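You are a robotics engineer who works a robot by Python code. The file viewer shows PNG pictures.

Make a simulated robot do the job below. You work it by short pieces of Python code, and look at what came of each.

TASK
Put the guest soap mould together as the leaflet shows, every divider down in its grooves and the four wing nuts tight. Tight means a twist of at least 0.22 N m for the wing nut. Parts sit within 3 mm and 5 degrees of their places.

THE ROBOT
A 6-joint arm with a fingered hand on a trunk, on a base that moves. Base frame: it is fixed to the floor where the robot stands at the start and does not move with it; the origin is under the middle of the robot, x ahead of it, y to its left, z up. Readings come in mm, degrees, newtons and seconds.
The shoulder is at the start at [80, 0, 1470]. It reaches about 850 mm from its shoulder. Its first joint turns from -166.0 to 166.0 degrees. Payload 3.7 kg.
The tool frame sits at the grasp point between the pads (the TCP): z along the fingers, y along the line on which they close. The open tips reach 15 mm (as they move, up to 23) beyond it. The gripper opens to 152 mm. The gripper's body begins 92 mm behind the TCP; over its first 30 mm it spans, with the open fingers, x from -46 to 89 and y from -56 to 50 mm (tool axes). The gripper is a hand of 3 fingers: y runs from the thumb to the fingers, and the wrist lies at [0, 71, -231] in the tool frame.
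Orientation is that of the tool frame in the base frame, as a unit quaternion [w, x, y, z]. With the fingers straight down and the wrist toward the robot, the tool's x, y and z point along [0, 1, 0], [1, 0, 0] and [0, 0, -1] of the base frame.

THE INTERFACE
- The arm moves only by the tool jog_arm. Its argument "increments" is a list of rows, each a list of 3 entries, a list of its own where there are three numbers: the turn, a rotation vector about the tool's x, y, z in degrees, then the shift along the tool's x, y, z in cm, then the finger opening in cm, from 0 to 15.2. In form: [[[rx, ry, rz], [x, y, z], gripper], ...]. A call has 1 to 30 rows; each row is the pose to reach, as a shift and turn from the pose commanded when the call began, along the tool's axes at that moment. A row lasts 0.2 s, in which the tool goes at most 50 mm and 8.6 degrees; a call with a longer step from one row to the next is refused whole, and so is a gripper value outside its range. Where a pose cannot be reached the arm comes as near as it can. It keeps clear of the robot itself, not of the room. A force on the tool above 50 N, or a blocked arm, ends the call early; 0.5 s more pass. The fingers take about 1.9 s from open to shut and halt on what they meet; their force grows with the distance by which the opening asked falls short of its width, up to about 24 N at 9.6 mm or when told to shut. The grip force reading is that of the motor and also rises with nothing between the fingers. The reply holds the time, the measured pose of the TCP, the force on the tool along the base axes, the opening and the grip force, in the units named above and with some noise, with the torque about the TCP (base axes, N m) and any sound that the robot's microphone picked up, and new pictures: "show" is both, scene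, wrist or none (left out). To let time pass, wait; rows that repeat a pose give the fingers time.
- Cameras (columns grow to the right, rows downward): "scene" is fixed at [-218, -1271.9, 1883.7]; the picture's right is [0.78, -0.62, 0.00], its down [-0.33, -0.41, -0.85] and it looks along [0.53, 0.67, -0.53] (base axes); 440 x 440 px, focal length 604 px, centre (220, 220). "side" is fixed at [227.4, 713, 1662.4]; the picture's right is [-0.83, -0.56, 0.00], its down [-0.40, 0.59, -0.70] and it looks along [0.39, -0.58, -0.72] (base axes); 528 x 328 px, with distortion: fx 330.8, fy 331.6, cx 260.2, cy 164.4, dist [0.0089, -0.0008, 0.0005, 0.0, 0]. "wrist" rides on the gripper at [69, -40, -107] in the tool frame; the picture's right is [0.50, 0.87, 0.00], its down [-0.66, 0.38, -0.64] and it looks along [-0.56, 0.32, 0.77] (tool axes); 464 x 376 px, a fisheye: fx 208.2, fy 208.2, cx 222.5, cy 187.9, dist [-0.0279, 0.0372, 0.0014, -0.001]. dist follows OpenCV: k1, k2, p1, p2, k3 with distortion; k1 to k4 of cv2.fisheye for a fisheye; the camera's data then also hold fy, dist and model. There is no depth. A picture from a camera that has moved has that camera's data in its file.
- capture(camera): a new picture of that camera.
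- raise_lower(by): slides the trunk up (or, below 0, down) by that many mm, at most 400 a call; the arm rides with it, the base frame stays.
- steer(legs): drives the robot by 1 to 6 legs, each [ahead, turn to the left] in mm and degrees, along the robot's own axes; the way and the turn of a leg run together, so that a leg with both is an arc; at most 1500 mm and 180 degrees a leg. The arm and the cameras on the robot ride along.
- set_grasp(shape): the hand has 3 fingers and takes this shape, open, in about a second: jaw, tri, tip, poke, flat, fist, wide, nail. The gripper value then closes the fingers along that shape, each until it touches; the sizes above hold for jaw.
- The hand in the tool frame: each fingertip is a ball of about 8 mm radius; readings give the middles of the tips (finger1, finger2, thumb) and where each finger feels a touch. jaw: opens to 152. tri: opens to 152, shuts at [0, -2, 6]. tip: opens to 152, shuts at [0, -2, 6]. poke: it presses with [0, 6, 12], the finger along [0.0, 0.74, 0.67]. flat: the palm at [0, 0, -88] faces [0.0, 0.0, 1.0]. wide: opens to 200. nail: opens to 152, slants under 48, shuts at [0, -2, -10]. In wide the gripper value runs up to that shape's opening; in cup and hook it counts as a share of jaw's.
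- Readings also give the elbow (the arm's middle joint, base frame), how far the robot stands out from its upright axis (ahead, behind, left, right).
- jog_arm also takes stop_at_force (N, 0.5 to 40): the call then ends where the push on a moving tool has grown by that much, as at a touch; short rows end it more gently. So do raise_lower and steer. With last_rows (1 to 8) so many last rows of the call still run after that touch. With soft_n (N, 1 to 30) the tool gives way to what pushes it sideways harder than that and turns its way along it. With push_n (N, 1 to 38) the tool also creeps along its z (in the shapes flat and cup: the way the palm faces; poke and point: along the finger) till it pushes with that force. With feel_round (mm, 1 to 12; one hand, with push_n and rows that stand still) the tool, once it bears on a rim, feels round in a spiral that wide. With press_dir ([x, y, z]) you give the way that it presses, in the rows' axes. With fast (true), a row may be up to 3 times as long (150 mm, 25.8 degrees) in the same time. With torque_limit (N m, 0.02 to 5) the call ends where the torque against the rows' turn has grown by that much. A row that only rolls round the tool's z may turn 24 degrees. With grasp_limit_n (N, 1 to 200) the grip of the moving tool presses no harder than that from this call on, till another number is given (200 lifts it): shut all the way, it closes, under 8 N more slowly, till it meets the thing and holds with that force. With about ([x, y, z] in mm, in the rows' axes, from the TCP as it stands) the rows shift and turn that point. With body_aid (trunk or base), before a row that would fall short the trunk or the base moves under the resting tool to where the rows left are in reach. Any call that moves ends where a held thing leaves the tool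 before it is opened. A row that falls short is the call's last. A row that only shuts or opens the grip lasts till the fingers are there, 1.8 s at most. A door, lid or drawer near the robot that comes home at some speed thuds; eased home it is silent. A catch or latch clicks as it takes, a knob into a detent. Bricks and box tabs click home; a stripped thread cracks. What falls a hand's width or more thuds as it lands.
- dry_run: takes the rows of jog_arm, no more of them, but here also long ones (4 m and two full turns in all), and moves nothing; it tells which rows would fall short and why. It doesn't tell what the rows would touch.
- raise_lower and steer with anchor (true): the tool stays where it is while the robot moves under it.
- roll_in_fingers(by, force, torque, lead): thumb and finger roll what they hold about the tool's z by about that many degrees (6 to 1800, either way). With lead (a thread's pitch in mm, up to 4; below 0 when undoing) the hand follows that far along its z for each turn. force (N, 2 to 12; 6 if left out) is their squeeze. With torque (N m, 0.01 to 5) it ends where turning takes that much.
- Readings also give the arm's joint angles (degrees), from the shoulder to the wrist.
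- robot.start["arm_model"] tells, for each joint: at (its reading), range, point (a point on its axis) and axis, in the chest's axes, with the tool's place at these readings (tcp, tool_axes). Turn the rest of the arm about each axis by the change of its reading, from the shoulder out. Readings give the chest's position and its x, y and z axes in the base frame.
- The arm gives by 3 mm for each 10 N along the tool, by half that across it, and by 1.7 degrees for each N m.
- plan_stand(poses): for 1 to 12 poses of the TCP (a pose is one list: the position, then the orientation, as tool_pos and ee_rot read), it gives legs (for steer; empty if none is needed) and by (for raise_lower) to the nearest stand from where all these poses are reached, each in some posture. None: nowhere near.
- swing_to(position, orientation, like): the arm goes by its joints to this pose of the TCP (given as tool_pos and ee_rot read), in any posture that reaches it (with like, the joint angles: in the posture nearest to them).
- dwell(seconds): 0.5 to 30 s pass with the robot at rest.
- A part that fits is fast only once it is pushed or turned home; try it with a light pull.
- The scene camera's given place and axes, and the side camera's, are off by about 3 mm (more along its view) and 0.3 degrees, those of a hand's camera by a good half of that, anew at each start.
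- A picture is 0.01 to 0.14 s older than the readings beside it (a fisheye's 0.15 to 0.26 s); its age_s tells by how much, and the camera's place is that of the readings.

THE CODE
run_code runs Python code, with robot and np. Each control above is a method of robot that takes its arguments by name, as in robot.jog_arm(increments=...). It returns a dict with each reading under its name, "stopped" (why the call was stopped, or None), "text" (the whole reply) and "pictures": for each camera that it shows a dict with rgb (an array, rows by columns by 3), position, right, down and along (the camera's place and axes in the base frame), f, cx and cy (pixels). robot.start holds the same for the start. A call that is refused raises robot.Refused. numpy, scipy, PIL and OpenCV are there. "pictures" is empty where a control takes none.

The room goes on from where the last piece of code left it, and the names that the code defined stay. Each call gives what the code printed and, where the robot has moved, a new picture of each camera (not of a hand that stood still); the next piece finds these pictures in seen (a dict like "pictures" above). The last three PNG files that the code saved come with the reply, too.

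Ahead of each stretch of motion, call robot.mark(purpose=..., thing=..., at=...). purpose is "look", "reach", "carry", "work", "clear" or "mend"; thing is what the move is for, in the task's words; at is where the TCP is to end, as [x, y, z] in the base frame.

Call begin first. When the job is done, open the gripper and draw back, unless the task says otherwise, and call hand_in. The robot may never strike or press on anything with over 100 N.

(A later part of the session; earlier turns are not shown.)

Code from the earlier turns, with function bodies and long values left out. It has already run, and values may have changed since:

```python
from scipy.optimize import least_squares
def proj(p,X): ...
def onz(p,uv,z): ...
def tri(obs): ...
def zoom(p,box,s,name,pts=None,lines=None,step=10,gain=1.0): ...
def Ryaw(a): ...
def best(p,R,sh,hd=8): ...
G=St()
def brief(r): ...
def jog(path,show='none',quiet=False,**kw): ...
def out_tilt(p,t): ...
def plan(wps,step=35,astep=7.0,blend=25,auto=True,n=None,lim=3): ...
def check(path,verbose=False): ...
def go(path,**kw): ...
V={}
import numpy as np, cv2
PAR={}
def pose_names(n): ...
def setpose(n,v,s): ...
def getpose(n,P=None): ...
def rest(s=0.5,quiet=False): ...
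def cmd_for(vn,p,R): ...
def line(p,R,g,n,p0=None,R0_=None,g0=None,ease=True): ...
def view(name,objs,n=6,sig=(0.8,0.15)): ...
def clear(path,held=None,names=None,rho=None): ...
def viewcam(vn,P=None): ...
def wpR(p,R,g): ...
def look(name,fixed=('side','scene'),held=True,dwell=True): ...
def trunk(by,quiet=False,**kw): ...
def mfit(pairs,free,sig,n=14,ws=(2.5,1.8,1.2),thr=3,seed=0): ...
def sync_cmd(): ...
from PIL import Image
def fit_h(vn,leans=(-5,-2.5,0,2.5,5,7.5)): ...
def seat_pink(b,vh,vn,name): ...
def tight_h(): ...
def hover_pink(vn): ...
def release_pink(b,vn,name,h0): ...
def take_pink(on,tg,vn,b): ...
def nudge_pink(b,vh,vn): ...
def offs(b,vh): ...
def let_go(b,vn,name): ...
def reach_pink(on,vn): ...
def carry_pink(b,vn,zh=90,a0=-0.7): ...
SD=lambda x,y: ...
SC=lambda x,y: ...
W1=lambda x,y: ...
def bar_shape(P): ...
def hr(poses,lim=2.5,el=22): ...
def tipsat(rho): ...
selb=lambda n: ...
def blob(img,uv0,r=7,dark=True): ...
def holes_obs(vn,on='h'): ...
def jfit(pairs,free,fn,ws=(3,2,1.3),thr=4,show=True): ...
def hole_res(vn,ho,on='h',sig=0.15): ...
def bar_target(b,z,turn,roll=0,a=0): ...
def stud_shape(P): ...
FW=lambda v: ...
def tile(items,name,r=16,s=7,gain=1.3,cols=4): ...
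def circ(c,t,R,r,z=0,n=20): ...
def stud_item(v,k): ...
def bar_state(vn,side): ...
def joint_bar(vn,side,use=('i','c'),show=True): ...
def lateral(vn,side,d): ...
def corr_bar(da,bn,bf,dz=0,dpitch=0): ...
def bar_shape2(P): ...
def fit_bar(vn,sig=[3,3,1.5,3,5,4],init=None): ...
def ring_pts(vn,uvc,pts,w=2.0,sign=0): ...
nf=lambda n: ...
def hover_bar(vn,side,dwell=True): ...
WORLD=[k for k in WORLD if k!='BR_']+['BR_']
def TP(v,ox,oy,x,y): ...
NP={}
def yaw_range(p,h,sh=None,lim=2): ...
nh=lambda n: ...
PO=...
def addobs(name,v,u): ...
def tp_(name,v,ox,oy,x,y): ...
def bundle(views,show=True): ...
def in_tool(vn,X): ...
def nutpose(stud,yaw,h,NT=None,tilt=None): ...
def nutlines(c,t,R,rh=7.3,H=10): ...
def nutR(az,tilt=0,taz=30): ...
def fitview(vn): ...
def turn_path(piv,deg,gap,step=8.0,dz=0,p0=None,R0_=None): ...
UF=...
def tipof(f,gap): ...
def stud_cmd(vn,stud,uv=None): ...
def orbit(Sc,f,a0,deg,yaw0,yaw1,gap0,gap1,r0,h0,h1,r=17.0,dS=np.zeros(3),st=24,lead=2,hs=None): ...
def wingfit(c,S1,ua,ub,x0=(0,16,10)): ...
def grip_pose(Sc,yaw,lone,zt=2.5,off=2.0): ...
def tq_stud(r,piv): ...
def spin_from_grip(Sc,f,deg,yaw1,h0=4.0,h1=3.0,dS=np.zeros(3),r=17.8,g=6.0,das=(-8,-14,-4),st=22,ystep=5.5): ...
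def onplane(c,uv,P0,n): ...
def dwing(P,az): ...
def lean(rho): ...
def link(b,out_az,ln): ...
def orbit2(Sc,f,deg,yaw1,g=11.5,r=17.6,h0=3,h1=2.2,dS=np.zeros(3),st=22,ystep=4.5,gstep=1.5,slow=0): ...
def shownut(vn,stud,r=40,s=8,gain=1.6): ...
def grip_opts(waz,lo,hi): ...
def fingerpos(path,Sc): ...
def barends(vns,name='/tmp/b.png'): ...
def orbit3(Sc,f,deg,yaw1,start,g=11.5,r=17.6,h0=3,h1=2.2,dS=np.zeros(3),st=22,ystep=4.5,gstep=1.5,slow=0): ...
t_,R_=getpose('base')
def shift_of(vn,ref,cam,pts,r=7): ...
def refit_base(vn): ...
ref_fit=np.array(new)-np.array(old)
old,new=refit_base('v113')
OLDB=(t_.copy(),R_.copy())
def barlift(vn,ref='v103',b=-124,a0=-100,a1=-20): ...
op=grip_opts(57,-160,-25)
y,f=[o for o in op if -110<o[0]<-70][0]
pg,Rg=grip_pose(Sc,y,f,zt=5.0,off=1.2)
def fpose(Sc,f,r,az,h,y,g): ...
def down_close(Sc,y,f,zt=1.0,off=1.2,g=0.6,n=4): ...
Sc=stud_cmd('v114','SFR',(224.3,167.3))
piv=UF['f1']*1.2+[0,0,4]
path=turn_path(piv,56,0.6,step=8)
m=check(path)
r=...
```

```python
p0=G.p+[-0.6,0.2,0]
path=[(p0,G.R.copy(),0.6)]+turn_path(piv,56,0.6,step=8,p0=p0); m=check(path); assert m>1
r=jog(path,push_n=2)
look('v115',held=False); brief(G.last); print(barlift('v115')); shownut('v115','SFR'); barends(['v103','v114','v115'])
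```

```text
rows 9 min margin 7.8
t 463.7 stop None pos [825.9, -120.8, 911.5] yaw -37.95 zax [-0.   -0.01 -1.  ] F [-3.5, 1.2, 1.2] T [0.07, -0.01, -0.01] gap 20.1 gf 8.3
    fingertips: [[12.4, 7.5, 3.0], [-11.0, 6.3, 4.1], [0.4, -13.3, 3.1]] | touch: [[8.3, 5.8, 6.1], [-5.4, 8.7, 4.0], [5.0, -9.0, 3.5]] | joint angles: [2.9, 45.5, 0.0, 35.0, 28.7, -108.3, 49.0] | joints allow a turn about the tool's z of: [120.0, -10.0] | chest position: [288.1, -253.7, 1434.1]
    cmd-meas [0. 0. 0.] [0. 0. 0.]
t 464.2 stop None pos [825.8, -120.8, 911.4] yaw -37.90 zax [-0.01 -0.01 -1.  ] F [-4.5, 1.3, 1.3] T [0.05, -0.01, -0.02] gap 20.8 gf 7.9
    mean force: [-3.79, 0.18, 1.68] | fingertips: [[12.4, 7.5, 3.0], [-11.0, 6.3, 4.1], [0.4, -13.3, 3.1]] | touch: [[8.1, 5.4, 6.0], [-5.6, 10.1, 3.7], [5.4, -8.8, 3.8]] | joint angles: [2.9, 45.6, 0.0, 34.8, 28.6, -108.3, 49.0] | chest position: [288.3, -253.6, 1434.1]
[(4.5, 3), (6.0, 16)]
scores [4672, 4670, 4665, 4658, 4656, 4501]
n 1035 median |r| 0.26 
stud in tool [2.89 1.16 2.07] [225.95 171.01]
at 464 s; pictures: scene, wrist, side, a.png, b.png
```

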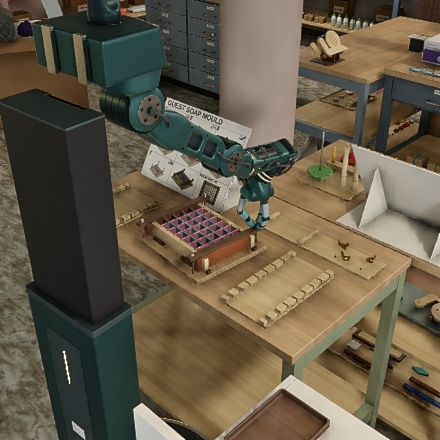

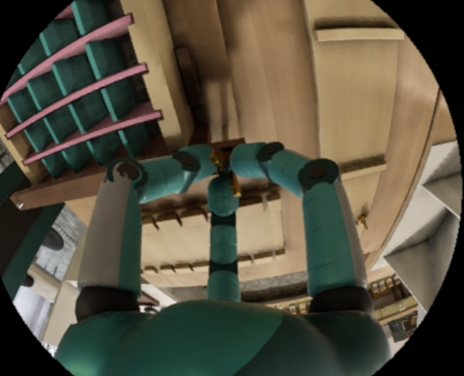

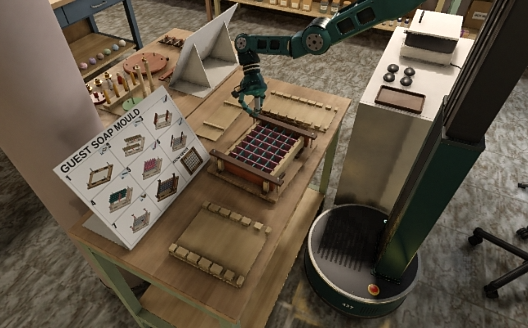

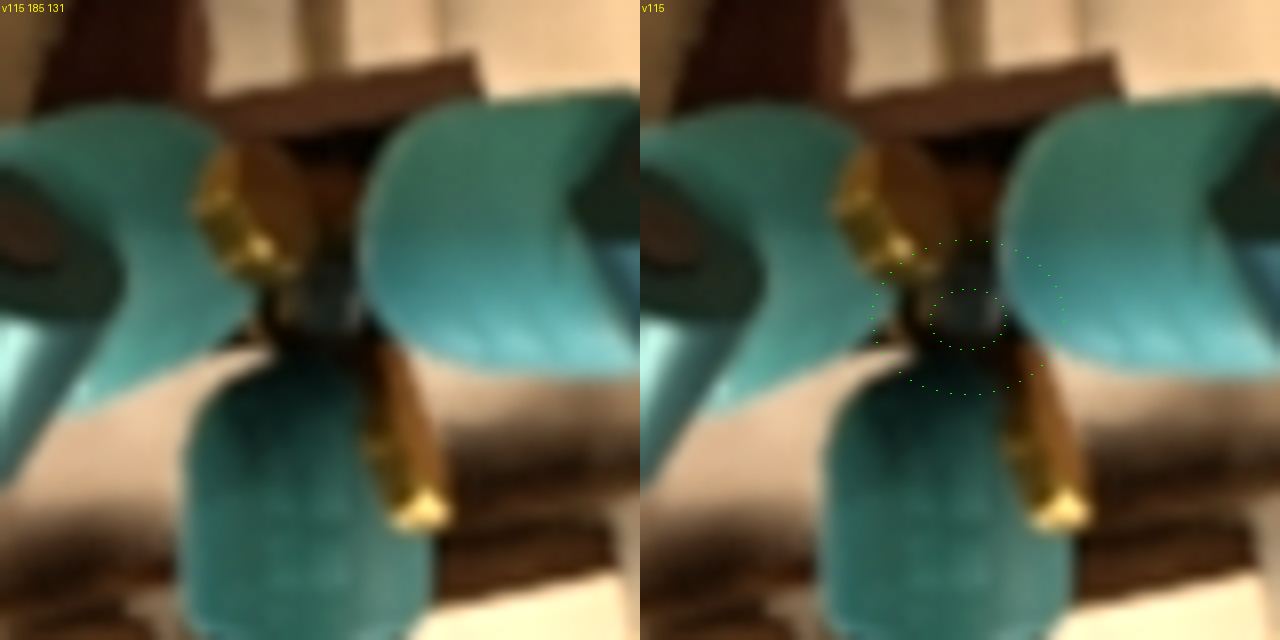

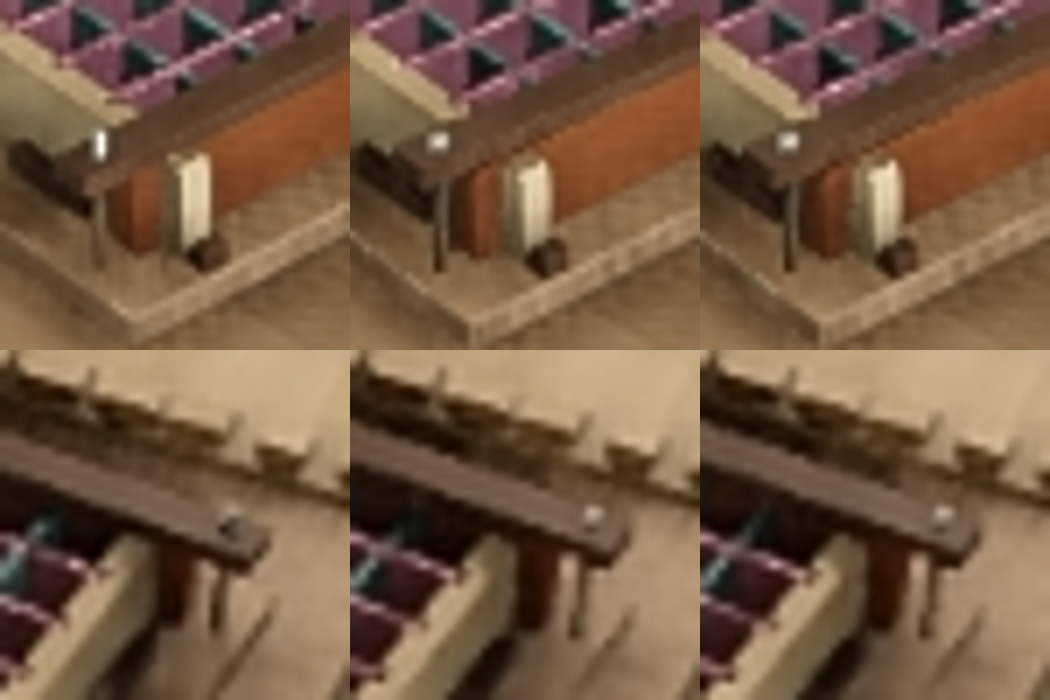

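```python
print({k:NP[k].round(1) for k in NP})
def pick_pose(n,y,f,tilt,zt,off=2.0):
    N=NP[n]; R=out_tilt(N,tilt)@Ryaw(y); return N-R@(UF[f]*off+[0,0,zt]),R
for tl in (0,2,3,4):
    a=pick_pose('n2',-121.6,'f2',tl,2); b=pick_pose('n2',-121.6,'f2',tl,35)
    print(tl,hr([a,b],el=20),hr([a],el=17))
print([ (l['time_s'],l['tool_pos'],l['chest position'][2],l['finger_gap']) for l in G.log if 351<l['time_s']<366])
```

```text
{'n1': array([1029.7, -296.9,  840.4]), 'n1a': array([1021.5, -283.9,  851.6]), 'n1b': array([1037.4, -309.2,  851.5]), 'peg1': array([1023.4, -310.1,  837.7]), 'n2': array([ 985.6, -343.2,  840.6]), 'n2a': array([ 985.3, -328. ,  851.3]), 'n2b': array([ 984.7, -356.8,  851.3]), 'peg2': array([ 972.5, -316.3,  837.8]), 'n3': array([1034.8, -398.5,  840.6]), 'n3a': array([1050.9, -399.5,  851.5]), 'n3b': array([1021.1, -395.9,  851.1]), 'n4': array([ 984. , -405.3,  840.6]), 'n4a': array([ 995.2, -411. ,  851.8]), 'n4b': array([ 970.2, -395.4,  851.1]), 'c1': array([1062.1, -430.8,  831.2]), 'c2': array([ 965.9, -445.9,  831.2])}
0 None None
2 (1009, 1159) (979, 1169)
3 (989, 1179) (959, 1189)
4 (969, 1199) (939, 1199)
[(351.5, [767.3, -107.9, 909.8], 1405.9, 41.2), (352.0, [767.1, -108.0, 909.6], 1405.8, 41.2), (355.7, [985.6, -403.0, 1011.5], 1405.8, 30.5), (357.8, [986.7, -402.1, 876.8], 1270.9, 30.5), (358.6, [986.3, -401.4, 876.0], 1270.8, 30.5), (359.6, [987.0, -405.1, 850.1], 1270.8, 30.5), (361.0, [987.0, -404.9, 843.5], 1269.6, 31.3), (361.5, [987.1, -404.9, 843.5], 1269.6, 31.3), (362.4, [987.2, -404.7, 843.1], 1269.6, 18.6), (363.0, [987.3, -404.6, 843.4], 1269.6, 16.9), (364.0, [987.1, -406.3, 847.9], 1274.8, 16.6), (364.5, [987.1, -406.2, 847.9], 1274.8, 16.7), (365.5, [987.0, -406.2, 847.8], 1274.8, 16.4)]
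at 464 s; pictures: none, as the robot has not moved
```

```python
H=1165; dz=G.last['chest position'][2]-H
ph,Rh=pick_pose('n2',-121.6,'f2',3,35)
ph=ph+np.array([3,-2,-1.5])*0
p0=G.p.copy()
robot.mark(purpose='clear',thing='first wing nut',at=[float(x) for x in p0+[0,0,35]])
jog([(p0,G.R.copy(),3.6)],quiet=True)
path=plan([(p0+[2,-2,32],-52,3.6),wpR(ph+[0,0,dz],Rh,3.4)],blend=14,step=38)
m=check(path); clear(path); print(G.maxtilt); fingerpos(path[:3],stud_cmd('v115','SFR'))
```

```text
rows 15 min margin 2.8
3:BR_/h 9:BR_/h 13:stud/h 20:stud/h 36:stud/h 60:stud/h 87:stud/h 113:stud/h 144:stud/h 177:stud/h 210:stud/h 243:stud/h 272:table/h 289:table/h 301:table/h
9.0
3.6 ['f1 r23 az17 h3', 'f2 r28 az-104 h2', 'th r27 az146 h2']
3.6 ['f1 r24 az11 h14', 'f2 r29 az-105 h10', 'th r25 az141 h10']
3.6 ['f1 r26 az0 h28', 'f2 r30 az-105 h22', 'th r22 az135 h22']
at 466 s; pictures: scene, wrist, side
```

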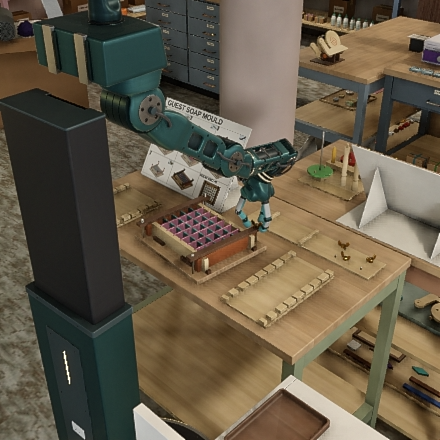

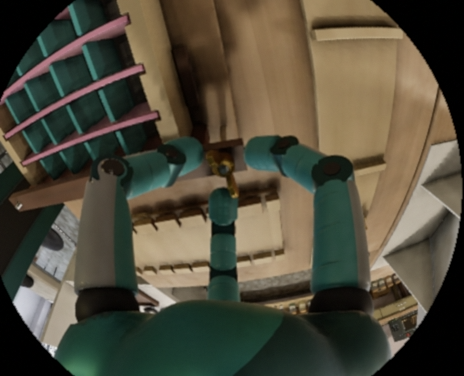

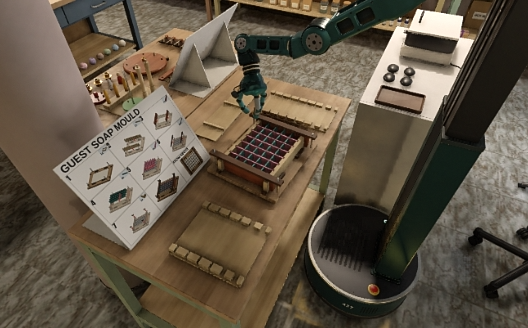

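```python
robot.mark(purpose='reach',thing='second wing nut',at=[float(x) for x in ph+[0,0,-32]])
go(path); trunk(-dz); rest(quiet=True); print(sync_cmd())
look('v116',held=False,dwell=False); brief(G.last)
c=viewcam('v116'); uv=proj(c,NP['n2'])[0]; print(uv,in_tool('v116',NP['n2']))
zoom(V['v116'],(170,90,290,200),7,'/tmp/a.png',gain=1.3,pts=proj(c,[NP[k] for k in NP]))
zoom(V['v116'],(60,0,400,240),3,'/tmp/b.png',gain=1.3,pts=proj(c,[NP[k] for k in NP]),step=20)
```

```text
t 469.4 stop None pos [984.2, -343.5, 1145.3] yaw -121.69 zax [ 0.05 -0.01 -1.  ] F [0.0, -0.8, -0.4] T [0.03, 0.0, 0.03] gap 33.8 gf 0.0
    fingertips: [[22.5, 13.3, 5.2], [-22.3, 12.7, 6.0], [-0.6, -26.1, 6.1]] | joint angles: [27.5, 68.3, 0.0, 36.6, 38.6, -89.4, 109.7] | joints allow a turn about the tool's z of: [60.0, -10.0] | chest position: [290.1, -253.8, 1432.7]
    cmd-meas [ 1.56  0.54 -0.54] [-0.09 -0.22  0.08]
t 473.0 stop None pos [984.7, -344.9, 875.5] yaw -121.69 zax [ 0.05 -0.01 -1.  ] F [0.8, -0.1, -0.5] T [-0.01, -0.01, 0.01] gap 33.8 gf 0.1
    fingertips: [[22.5, 13.3, 5.2], [-22.3, 12.7, 6.0], [-0.6, -26.1, 6.1]] | joint angles: [27.5, 68.3, 0.0, 36.6, 38.6, -89.4, 109.6] | chest position: [289.4, -253.9, 1164.8]
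(array([-0.6 , -0.73, -1.12]), array([ 0.08, -0.07,  0.  ]))
t 473.5 stop None pos [984.7, -344.6, 875.2] yaw -121.69 zax [ 0.05 -0.01 -1.  ] F [0.2, 0.0, -0.7] T [-0.03, 0.03, -0.03] gap 33.8 gf 0.0
    mean force: [-0.54, 0.15, 0.11] | fingertips: [[22.5, 13.3, 5.2], [-22.3, 12.7, 6.0], [-0.6, -26.1, 6.1]] | joint angles: [27.5, 68.3, 0.0, 36.6, 38.6, -89.4, 109.6] | chest position: [289.5, -253.9, 1164.8]
[221.06 151.98] [-2.57  0.41 33.65]
at 473 s; pictures: scene, wrist, side, a.png, b.png
```

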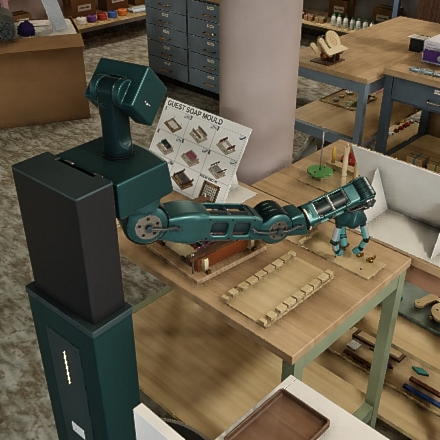

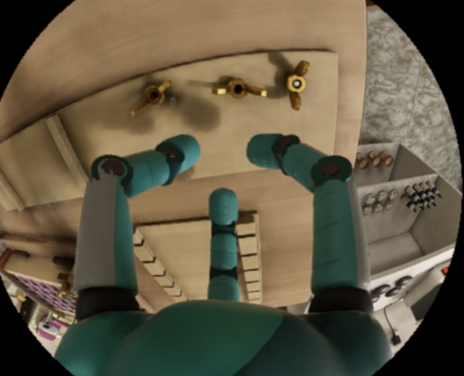

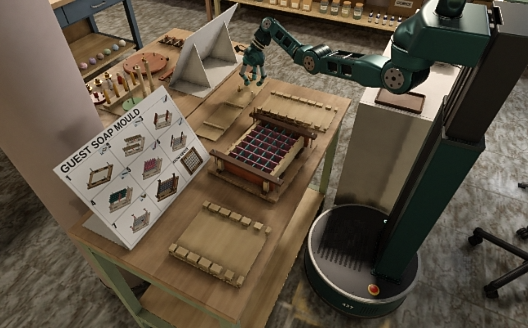

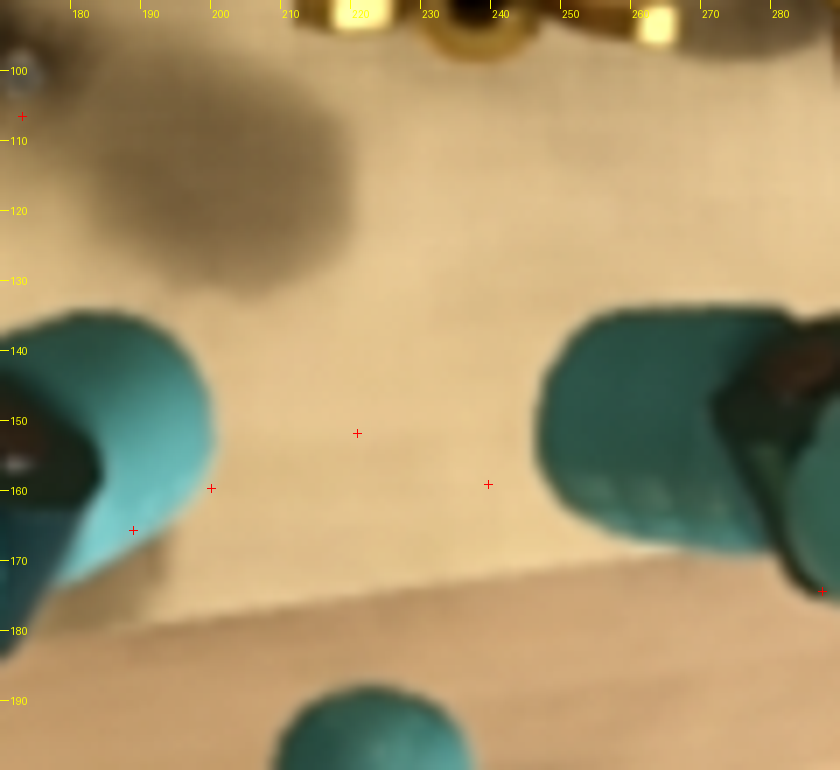

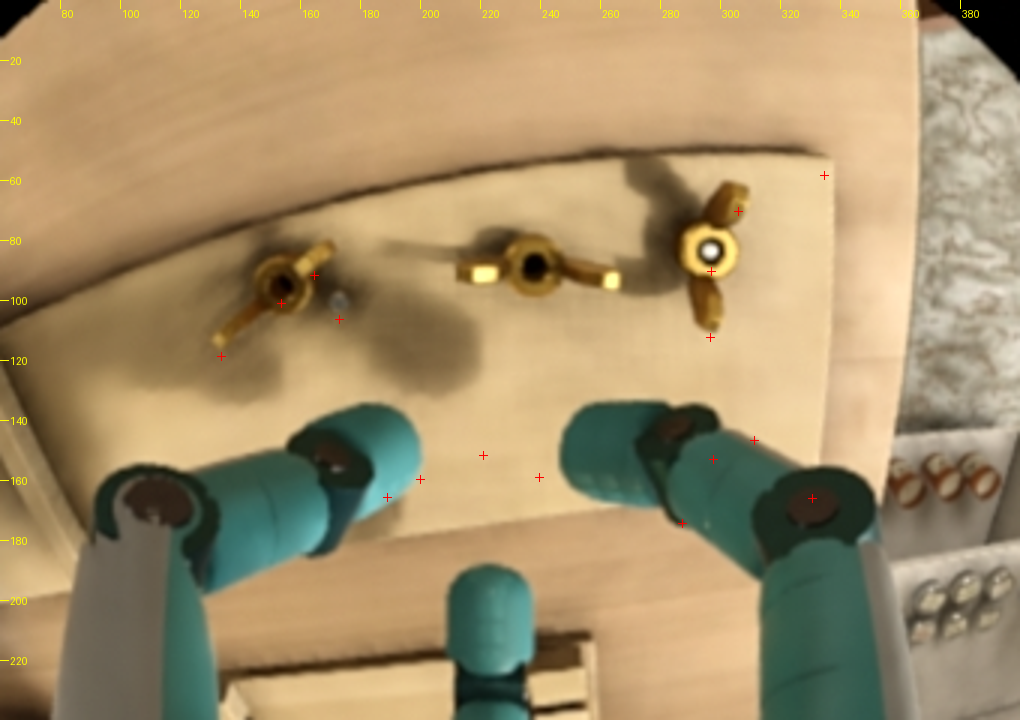

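```python
ims=[cv2.resize(V[v+'c']['rgb'][215:295,310:400],None,fx=5,fy=5,interpolation=cv2.INTER_CUBIC) for v in('v93','v115','v116')]
Image.fromarray(np.hstack(ims)).save('/tmp/b.png')
view('v116b',WORLD,n=12)
zoom(V['v116b'],(120,45,340,130),6,'/tmp/a.png',gain=1.3)
for l in G.log[-4:]: print([x for x in l['text'].split('\n') if 'sound' in x or 'heard' in x], l['wrist_force'])
print({k:PO[k].keys() for k in PO})
```

```text
[] [0.5, -0.7, -1.4]
[] [0.0, -0.8, -0.4]
[] [0.8, -0.1, -0.5]
[] [0.2, 0.0, -0.7]
{'n1': dict_keys(['v63', 'v67', 'v71']), 'n1a': dict_keys(['v63', 'v67', 'v71', 'sc66']), 'n1b': dict_keys(['v67', 'v71', 'sc66']), 'peg1': dict_keys(['v63', 'v67', 'v71']), 'n2': dict_keys(['v63', 'v67', 'v71', 'v87']), 'n2a': dict_keys(['v63', 'v67', 'sc66', 'v87']), 'n2b': dict_keys(['v67', 'v71']), 'peg2': dict_keys(['v67', 'v71', 'v63', 'v87']), 'n3': dict_keys(['v71', 'sc66', 'sd66', 'v87']), 'n3a': dict_keys(['v71', 'sc66', 'sd66']), 'n3b': dict_keys(['v71', 'sc66', 'sd66', 'v87']), 'n4': dict_keys(['v67', 'v71', 'sc66', 'v87']), 'n4a': dict_keys(['v67', 'v71', 'sc66', 'v87']), 'n4b': dict_keys(['v67', 'v71', 'sc66', 'v87']), 'c1': dict_keys(['sc66', 'v71']), 'c2': dict_keys(['sc66', 'v71', 'v87'])}
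at 473 s; pictures: b.png, a.png
```

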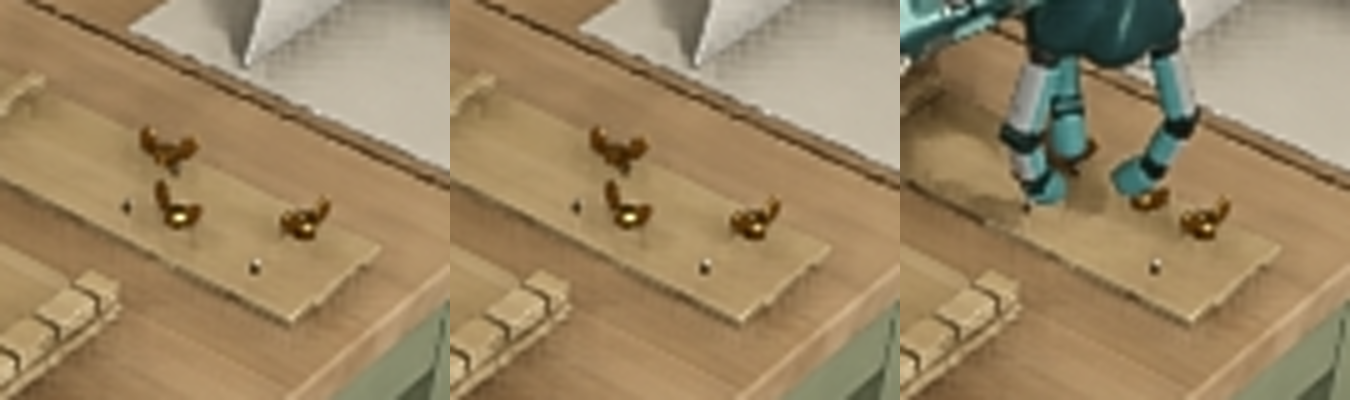

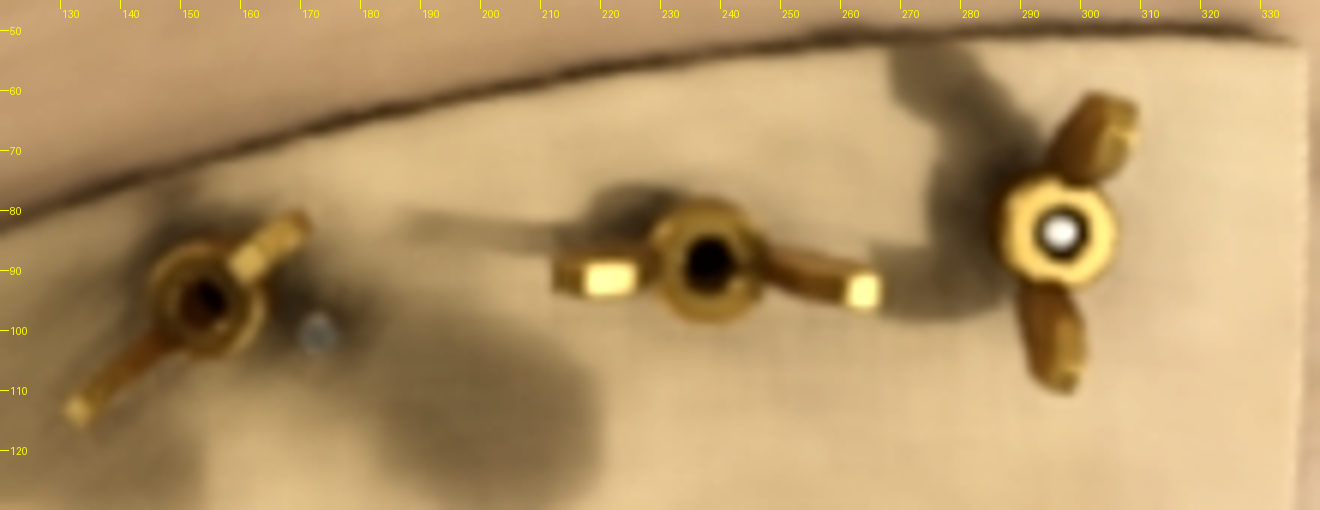

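```python
def viewfix(vn,obs,sig=(3,3,2,.2,.2,.3)):
    nm=pose_names('V'+vn); x0=np.array([PAR[k] for k in nm])
    def f(x):
        P=dict(PAR); P.update(zip(nm,x)); c=viewcam(vn,P)
        return np.concatenate([(proj(c,NP[k])[0]-u)/0.5 for k,u in obs.items()]+[(x-x0)/sig])
    s=least_squares(f,x0,loss='soft_l1'); PAR.update(zip(nm,map(float,s.x))); print(s.x.round(2),(s.fun[:2*len(obs)]*0.5).round(1))
viewfix('v116',{'n1':(154,95.2),'n3':(296.6,83.6),'peg1':(173,100.3),'c1':(337,53),'n1a':(133,113.2)})
c=viewcam('v116')
N=onz(c,(238,88.2),840.6)[0]; print('n2',N)
w=wingfit(c,N,(263.7,93.3),(220.5,91.3)); print(w)
for k,u in(('n1',(154,95.2)),('n3',(296.6,83.6))): print(k,onz(c,u,840.6)[0].round(1))
print(wingfit(c,onz(c,(154,95.2),840.6)[0],(133,113.2),(166,85)),wingfit(c,onz(c,(296.6,83.6),840.6)[0],(306.5,67),(298,105)))
NP['n2old']=NP['n2'].copy(); NP['n2']=N
az=np.degrees(np.arctan2(*(N-G.sh)[[1,0]])); print('az',az,np.linalg.norm((N-G.sh)[:2]))
for y,f in grip_opts(w[0][0],-179,-20)+[(-181,'th')]:
    for tl in (2,3,4,5,6,8):
        a=pick_pose('n2',y,f,tl,2); b=pick_pose('n2',y,f,tl,35)
        print(y,f,tl,hr([a,b],el=18))
```

```text
[-4.59  0.49 -0.06  0.03  0.04 -0.06] [-0.5  0.   1.9  0.8  0.1  0.3 -1.1 -0.3  0.1 -0.6]
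n2 [1030.32 -355.93  840.6 ]
(array([267. ,  13. ,  17.3]), array([-2.25,  0.9 , -2.11,  1.04]))
n1 [1029.7 -297.4  840.6]
n3 [1035.2 -397.1  840.6]
(array([121.8,  15.3,  12.5]), array([-0.1 , -0.13, -0.09, -0.12])) (array([352.1,  13.3,  11.4]), array([-0.1 ,  0.18, -0.09,  0.19]))
az -10.109961914767341 672.9014898290166
-63.0 f1 2 None
-63.0 f1 3 None
-63.0 f1 4 None
-63.0 f1 5 None
-63.0 f1 6 None
-63.0 f1 8 None
-123.0 f2 2 None
-123.0 f2 3 None
-123.0 f2 4 None
-123.0 f2 5 None
-123.0 f2 6 None
-123.0 f2 8 None
-181 th 2 (1139, 1189)
-181 th 3 (1139, 1209)
-181 th 4 (1149, 1219)
-181 th 5 (1149, 1239)
-181 th 6 (1159, 1249)
-181 th 8 (1159, 1269)
at 473 s; pictures: none, as the robot has not moved
```

```python
ph,Rh=cmd_for('v116',*pick_pose('n2',-183,'th',3,34))
path=plan([wpR(ph,Rh,2.8)],auto=True)
m=check(path,True); print(G.maxtilt); assert m>1.5
robot.mark(purpose='reach',thing='second wing nut',at=[float(x) for x in ph+[0,0,-31]])
go(path); look('v117',held=False); brief(G.last)
c=viewcam('v117'); 
zoom(V['v117'],(140,70,320,220),6,'/tmp/a.png',gain=1.3,pts=proj(c,[NP[k] for k in NP]))
```

```text
[ 987. -344.  875.] -125 tilt 3 3.4 [ 28.  67.  38.  38. -88. 112.]
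[ 992. -346.  875.] -131 tilt 3 3.3 [ 27.  66.  40.  36. -85. 118.]
[ 997. -347.  875.] -138 tilt 3 3.2 [ 27.  66.  42.  34. -82. 124.]
[1001. -348.  875.] -144 tilt 3 3.2 [ 27.  65.  43.  31. -79. 130.]
[1006. -349.  875.] -150 tilt 3 3.1 [ 26.  65.  44.  28. -76. 136.]
[1011. -351.  875.] -157 tilt 3 3.1 [ 25.  65.  44.  24. -73. 143.]
[1016. -352.  875.] -163 tilt 3 3.0 [ 25.  65.  44.  20. -71. 149.]
[1020. -353.  875.] -169 tilt 3 2.9 [ 24.  65.  43.  16. -68. 156.]
[1025. -354.  875.] -176 tilt 3 2.9 [ 23.  66.  41.  11. -65. 163.]
[1028. -355.  875.] 179 tilt 3 2.8 [ 23.  67.  40.   8. -64. 169.]
[1030. -356.  875.] 177 tilt 3 2.8 [ 23.  67.  38.   6. -63. 171.]
rows 11 min margin 0.9
0
Traceback (most recent call last):
  File "code237", line 4, in <module>
    m=check(path,True); print(G.maxtilt); assert m>1.5
                                                 ^^^^^
AssertionError
at 473 s; pictures: none, as the robot has not moved
```

```python
ph,Rh=cmd_for('v116',*pick_pose('n2',-180,'th',2.5,34))
path=plan([wpR(ph,Rh,2.8)],auto=True)
m=check(path); print(G.maxtilt); assert m>1.5
robot.mark(purpose='reach',thing='second wing nut',at=[float(x) for x in ph+[0,0,-31]])
go(path); look('v117',held=False); brief(G.last)
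c=viewcam('v117'); 
zoom(V['v117'],(140,70,320,220),6,'/tmp/a.png',gain=1.3,pts=proj(c,[NP[k] for k in NP]))
```

```text
rows 10 min margin 4.7
0
t 475.9 stop None pos [1029.8, -356.3, 875.8] yaw -179.68 zax [ 0.04 -0.01 -1.  ] F [-0.3, 1.2, 0.0] T [-0.03, 0.01, -0.01] gap 27.5 gf 0.0
    fingertips: [[18.9, 11.3, 6.1], [-20.3, 10.7, 5.5], [0.0, -22.3, 5.3]] | joint angles: [22.8, 69.1, 0.0, 34.4, 8.5, -61.9, 167.1] | joints allow a turn about the tool's z of: [0.0, -20.0] | chest position: [289.5, -253.8, 1164.7]
    cmd-meas [ 0.46  0.38 -1.06] [-0.   -0.23 -0.19]
t 476.4 stop None pos [1029.9, -356.2, 875.9] yaw -179.68 zax [ 0.04 -0.01 -1.  ] F [0.1, 0.2, 0.1] T [-0.01, -0.01, -0.02] gap 27.5 gf 0.1
    mean force: [-0.24, -0.09, -0.04] | fingertips: [[18.9, 11.3, 6.1], [-20.3, 10.7, 5.5], [0.0, -22.3, 5.3]] | joint angles: [22.7, 69.0, 0.0, 34.6, 8.5, -61.9, 167.1] | chest position: [289.5, -253.8, 1164.8]
at 476 s; pictures: scene, wrist, side, a.png
```

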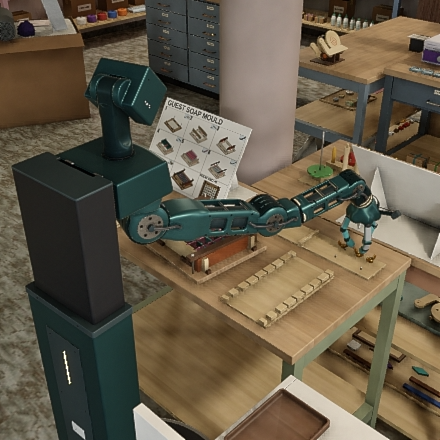

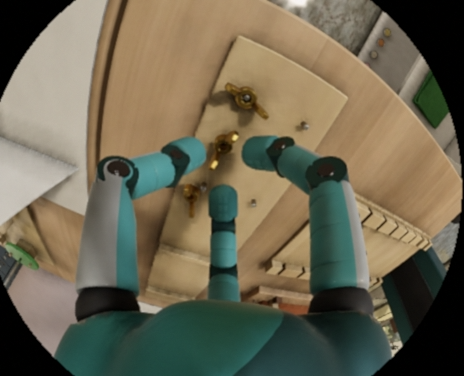

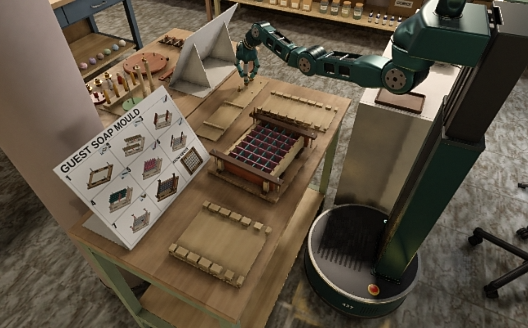

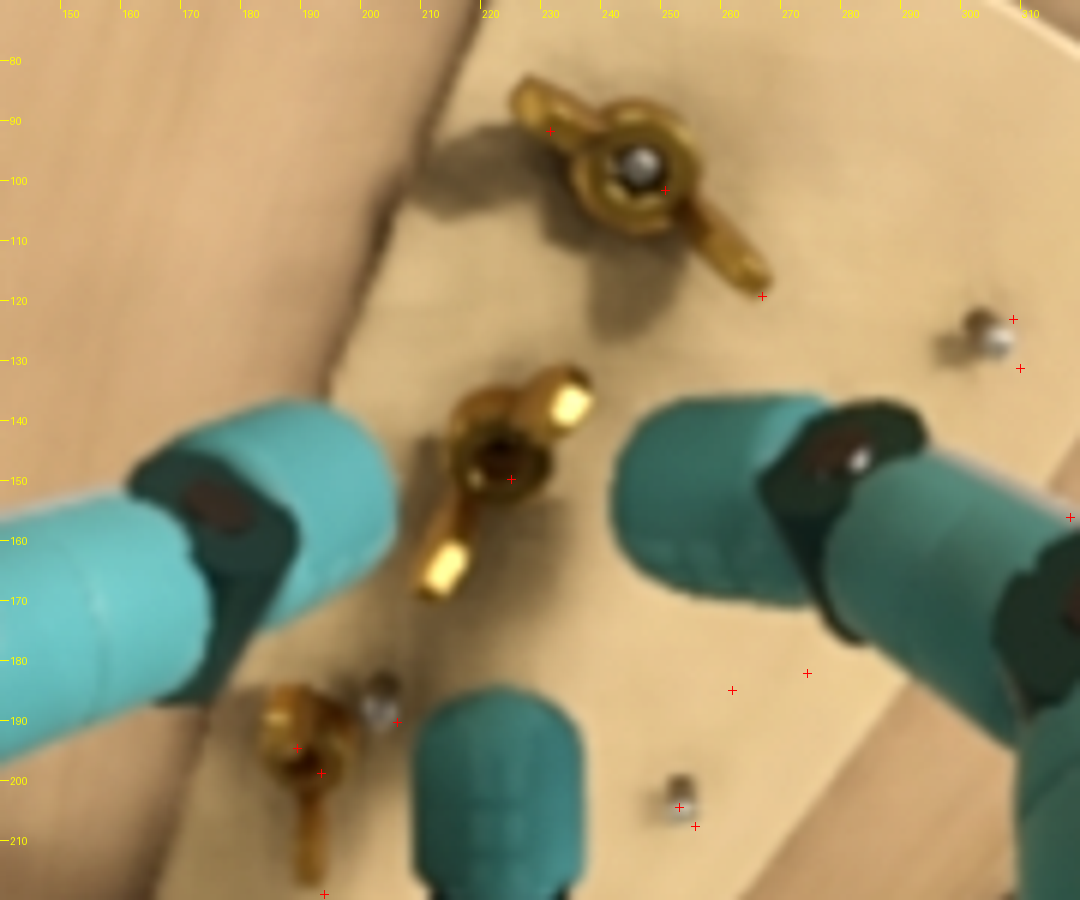

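```python
viewfix('v117',{'n1':(191,196.8),'n3':(246.3,97.8),'peg1':(203.5,188.3),'peg2':(253.5,204.5),'n3a':(228,87)})
c=viewcam('v117'); N=onz(c,(223.4,146.3),840.6)[0]; print(N,NP['n2'],in_tool('v117',N))
print(wingfit(c,N,(235.5,136),(213,166.5)))
print(tri([(viewcam('v116'),(238,88.2)),(c,(223.4,146.3))]))
NP['n2']=N
pg,Rg=cmd_for('v117',*pick_pose('n2',-180,'th',2.5,3.0)); print(pg,G.p)
pt,Rt_=pick_pose('n2',-180,'th',2.5,3.0)
for k in UF:
    b=pt+Rt_@tipof(k,2.8); P,rad=link(b,np.degrees(np.arctan2(*(Rt_@UF[k])[[1,0]])),36)
    print(k,b.round(1),[ (nn,round(float(min((dwing(P-NP[nn],a)-rad).min() for a in (az_,az_+180))),1)) for nn,az_ in(('n2',87),('n3',172),('n1',122))])
```

```text
[-3.56  1.17  0.33 -0.06  0.05 -0.12] [-0.2 -0.4  1.  -0.2 -0.1 -0.4  0.3  0.8 -0.5  0.6]
[1029.49 -356.65  840.6 ] [1030.32 -355.93  840.6 ] [ 1.95 -0.1  35.19]
(array([267.5,  15.3,   8.9]), array([-0.69, -0.07, -0.75, -0.03]))
(array([1029.66, -356.07,  839.36]), [array([0.08, 0.62]), array([-0.51, -0.26])])
[1029.76 -358.17  842.51] [1030.26 -355.92  874.74]
f1 [1016.6 -375.7  837.2] [('n2', 3.7), ('n3', 2.1), ('n1', 58.7)]
f2 [1016.6 -337.6  836.9] [('n2', 5.0), ('n3', 49.1), ('n1', 20.8)]
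th [1049.6 -356.7  838.5] [('n2', 10.9), ('n3', 33.0), ('n1', 38.0)]
at 476 s; pictures: none, as the robot has not moved
```

```python
pa=pg+[0,0,7]
path=line(pa,Rg,2.8,3); m=check(path+[(pg+[0,0,-3],Rg,2.8)]); assert m>1.5
jog(path,quiet=True)
r=jog(line(pg+[0,0,-3],Rg,2.8,6,ease=False),stop_at_force=3)
look('v118',held=False,fixed=()); brief(G.last)
zoom(V['v118'],(160,110,300,230),7,'/tmp/a.png',gain=1.3)
```

```text
rows 4 min margin 5.0
t 478.9 stop stopped in row 6: the force on the tool changed by as much as was asked; the commanded pose now lies on the row's line, as far along as the tool got pos [1030.1, -357.7, 844.4] yaw -179.59 zax [ 0.04 -0.01 -1.  ] F [-0.8, 0.7, 0.4] T [0.0, 0.0, 0.0] gap 27.5 gf 0.0
    fingertips: [[18.9, 11.3, 6.1], [-19.6, 11.9, 4.9], [0.0, -22.3, 5.3]] | touch: [-, [-15.6, 15.8, 16.9], -] | joint angles: [22.9, 68.1, 0.0, 29.9, 9.2, -56.4, 165.9] | joints allow a turn about the tool's z of: [0.0, -10.0] | chest position: [289.4, -253.8, 1164.7] | stopped in row 6: the force on the tool changed by as much as was asked; the commanded pose now lies on the row's line, as far along as the tool got
    cmd-meas [0. 0. 0.] [0. 0. 0.]
t 479.4 stop None pos [1030.1, -357.7, 844.4] yaw -179.59 zax [ 0.04 -0.01 -1.  ] F [0.6, 0.9, 0.4] T [0.03, 0.02, -0.01] gap 27.5 gf 0.1
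    mean force: [0.18, -0.22, 1.1] | fingertips: [[18.9, 11.3, 6.1], [-19.6, 11.9, 4.9], [0.0, -22.3, 5.3]] | touch: [-, [-16.0, 14.8, 16.0], -] | joint angles: [22.9, 68.1, 0.0, 29.9, 9.2, -56.5, 165.9] | chest position: [289.4, -253.8, 1164.8]
at 479 s; pictures: scene, wrist, side, a.png
```

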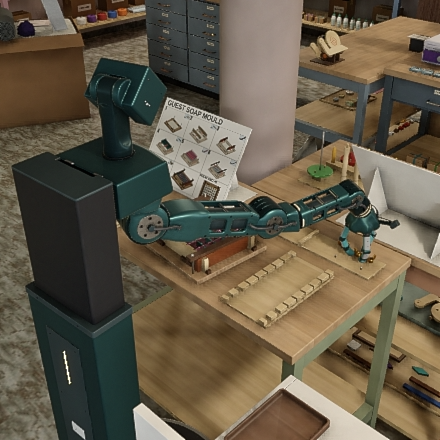

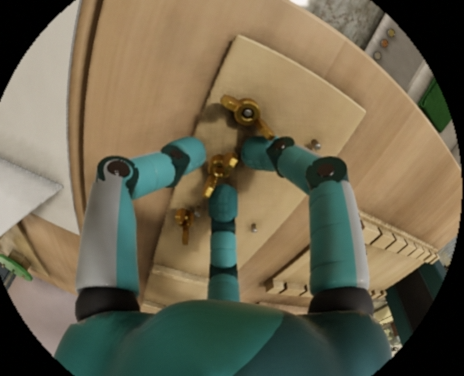

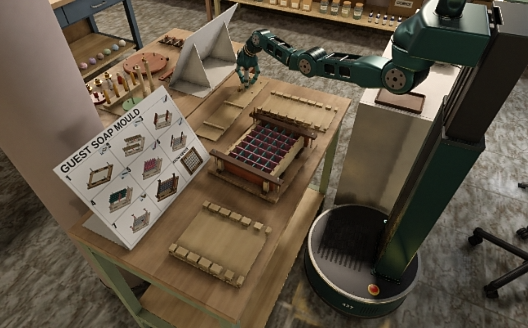

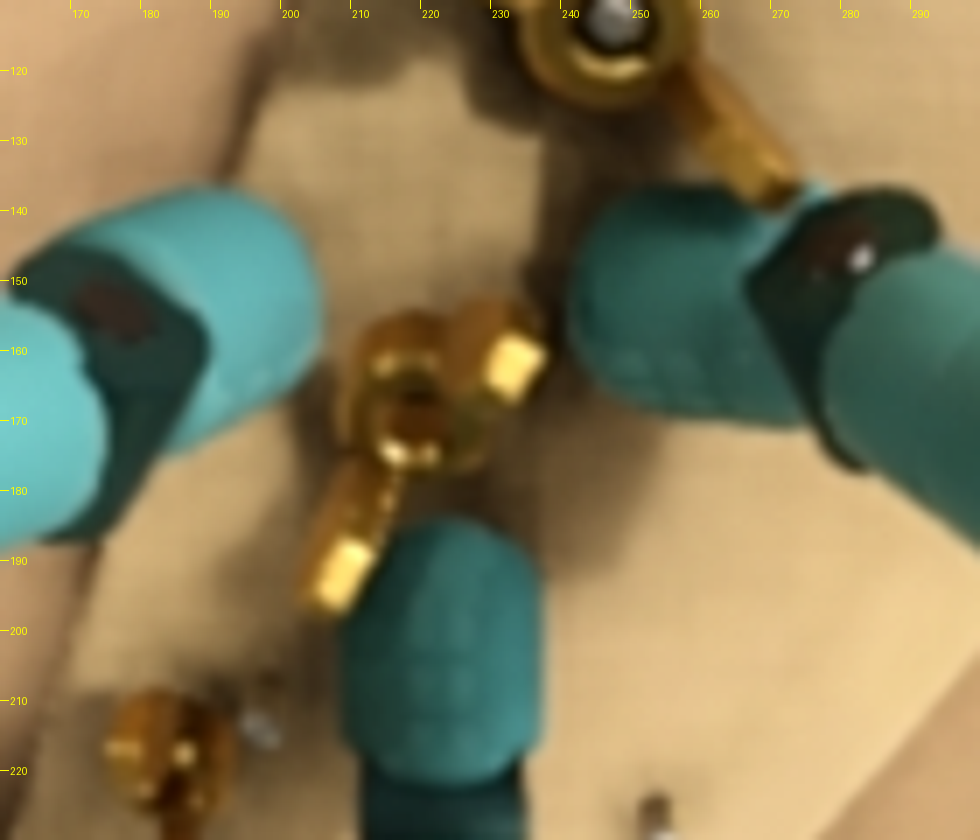

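```python
p=G.p+G.R@np.array([0.6,-0.3,0])+[0,0,-1.7]
r=jog([(G.p.copy(),G.R.copy(),1.6),(p,G.R.copy(),0.8)]+[(p,G.R.copy(),0.8)]*4)
look('v119',held=False,fixed=()); brief(G.last)
tile([('v118',(222,172),'v118',[]),('v119',(222,172),'v119',[])],'/tmp/a.png',r=36,s=9,gain=1.5,cols=2)
```

```text
t 481.2 stop None pos [1031.1, -356.2, 846.3] yaw -179.68 zax [ 0.05 -0.01 -1.  ] F [0.3, 0.9, 7.5] T [0.04, -0.08, 0.04] gap 15.6 gf 19.8
    mean force: [1.48, 0.97, 5.54] | fingertips: [[7.5, 4.4, 3.1], [-9.7, 5.7, 2.6], [0.9, -9.2, 2.6]] | touch: [[5.2, 1.0, 8.0], [-7.8, 1.1, 7.6], [-0.1, -6.5, 8.9]] | joint angles: [23.0, 68.5, 0.0, 29.2, 9.5, -55.7, 165.6] | joints allow a turn about the tool's z of: [0.0, -10.0] | chest position: [287.8, -253.5, 1164.7]
    cmd-meas [-0.7  -2.1  -3.58] [-0.09  0.57  0.08]
t 481.7 stop None pos [1031.1, -356.2, 846.3] yaw -179.68 zax [ 0.05 -0.01 -1.  ] F [0.8, 1.7, 6.7] T [0.04, -0.07, 0.01] gap 15.8 gf 19.1
    mean force: [0.84, 1.28, 6.6] | fingertips: [[7.5, 4.4, 3.1], [-9.7, 5.7, 2.6], [0.9, -9.2, 2.6]] | touch: [[6.2, 0.9, 6.9], [-8.2, 0.6, 7.1], [-0.3, -7.0, 9.2]] | joint angles: [23.0, 68.5, 0.0, 29.2, 9.5, -55.7, 165.6] | chest position: [287.9, -253.5, 1164.7]
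at 482 s; pictures: scene, wrist, side, a.png
```

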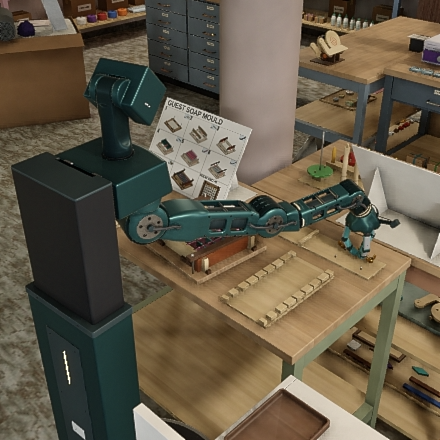

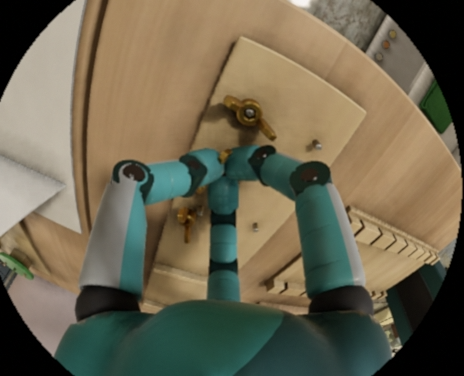

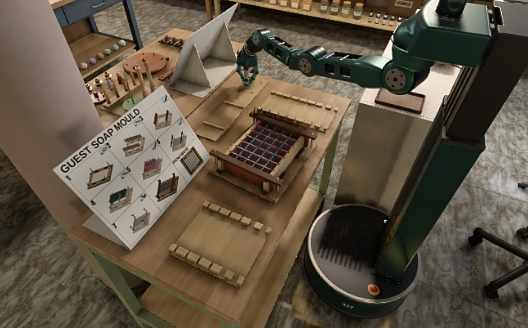

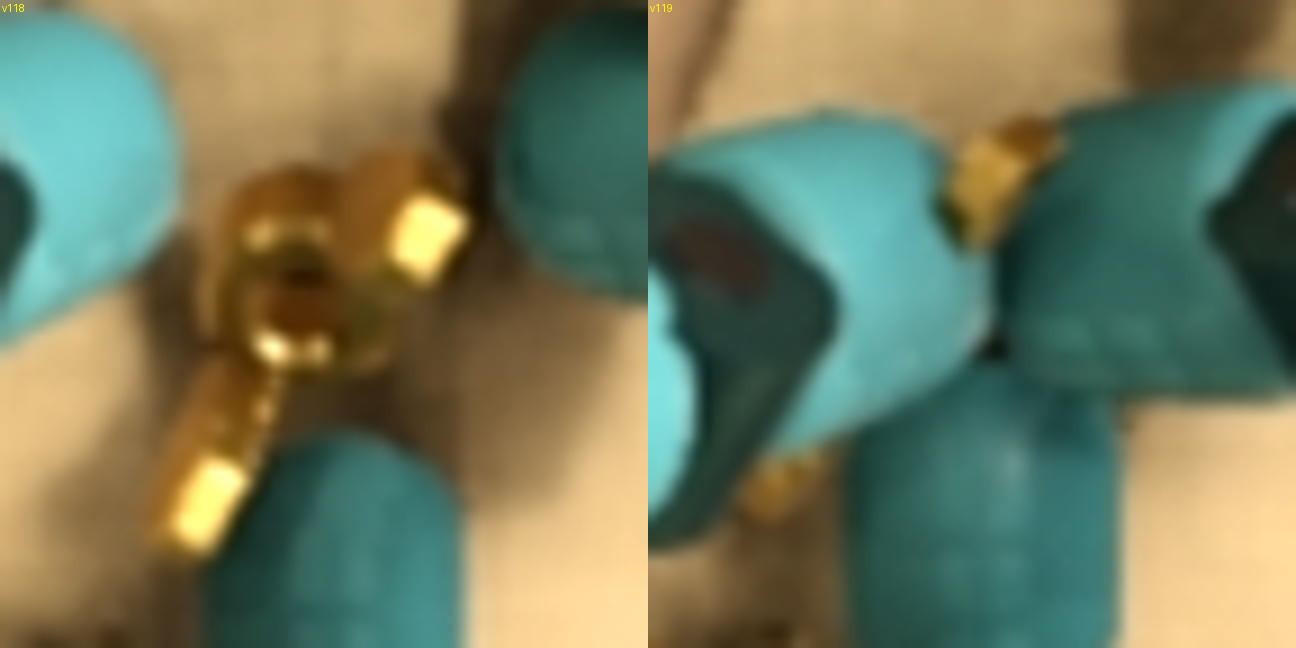

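```python
robot.mark(purpose='mend',thing='second wing nut',at=[float(x) for x in G.p])
r=jog([(G.p+[0,0,1],G.R.copy(),2.0),(G.p+[0,0,1],G.R.copy(),2.7)])
look('v120',held=False,fixed=()); brief(G.last)
tile([('v118',(222,172),'v118',[]),('v120',(222,172),'v120',[])],'/tmp/a.png',r=36,s=9,gain=1.5,cols=2)
for tl in (0,1,1.5,2,2.5): print(tl,best(*pick_pose('n2',-180,'th',tl,3),G.sh,G.hd))
```

```text
t 484.1 stop None pos [1031.5, -358.7, 844.7] yaw -179.76 zax [ 0.06 -0.01 -1.  ] F [1.4, 0.4, 2.7] T [-0.02, -0.08, -0.02] gap 27.1 gf 0.1
    fingertips: [[13.1, 8.2, 3.9], [-13.9, 8.5, 3.0], [0.5, -18.1, 4.1]] | touch: [-, -, [0.6, -14.2, 7.1]] | joint angles: [23.1, 67.2, 0.0, 31.6, 9.4, -56.7, 165.8] | joints allow a turn about the tool's z of: [0.0, -10.0] | chest position: [288.3, -253.5, 1163.6]
    cmd-meas [-1.1   0.4  -0.98] [-0.17  0.81  0.16]
t 484.6 stop None pos [1031.6, -358.7, 845.0] yaw -179.76 zax [ 0.06 -0.01 -1.  ] F [2.3, -0.1, 4.4] T [0.01, -0.05, -0.01] gap 26.8 gf 0.0
    mean force: [1.56, -0.27, 2.73] | fingertips: [[13.1, 8.2, 3.9], [-13.9, 8.5, 3.0], [0.0, -15.5, 3.4]] | touch: [-, -, [-0.5, -12.6, 8.3]] | joint angles: [23.1, 67.2, 0.0, 31.7, 9.4, -56.7, 165.8] | chest position: [288.2, -253.5, 1163.7]
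0 (-99, None)
1 (np.float64(6.063175883109665), array([ 23.03,  71.34,  23.06,   9.05, -54.31, 165.94]))
1.5 (np.float64(5.784653793091451), array([ 23.04,  69.66,  26.73,   8.9 , -55.77, 166.22]))
2 (np.float64(5.600146761528009), array([ 23.04,  68.33,  29.58,   8.81, -56.78, 166.4 ]))
2.5 (np.float64(5.464375312601874), array([ 23.05,  67.19,  31.98,   8.74, -57.53, 166.54]))
at 485 s; pictures: scene, wrist, side, a.png
```

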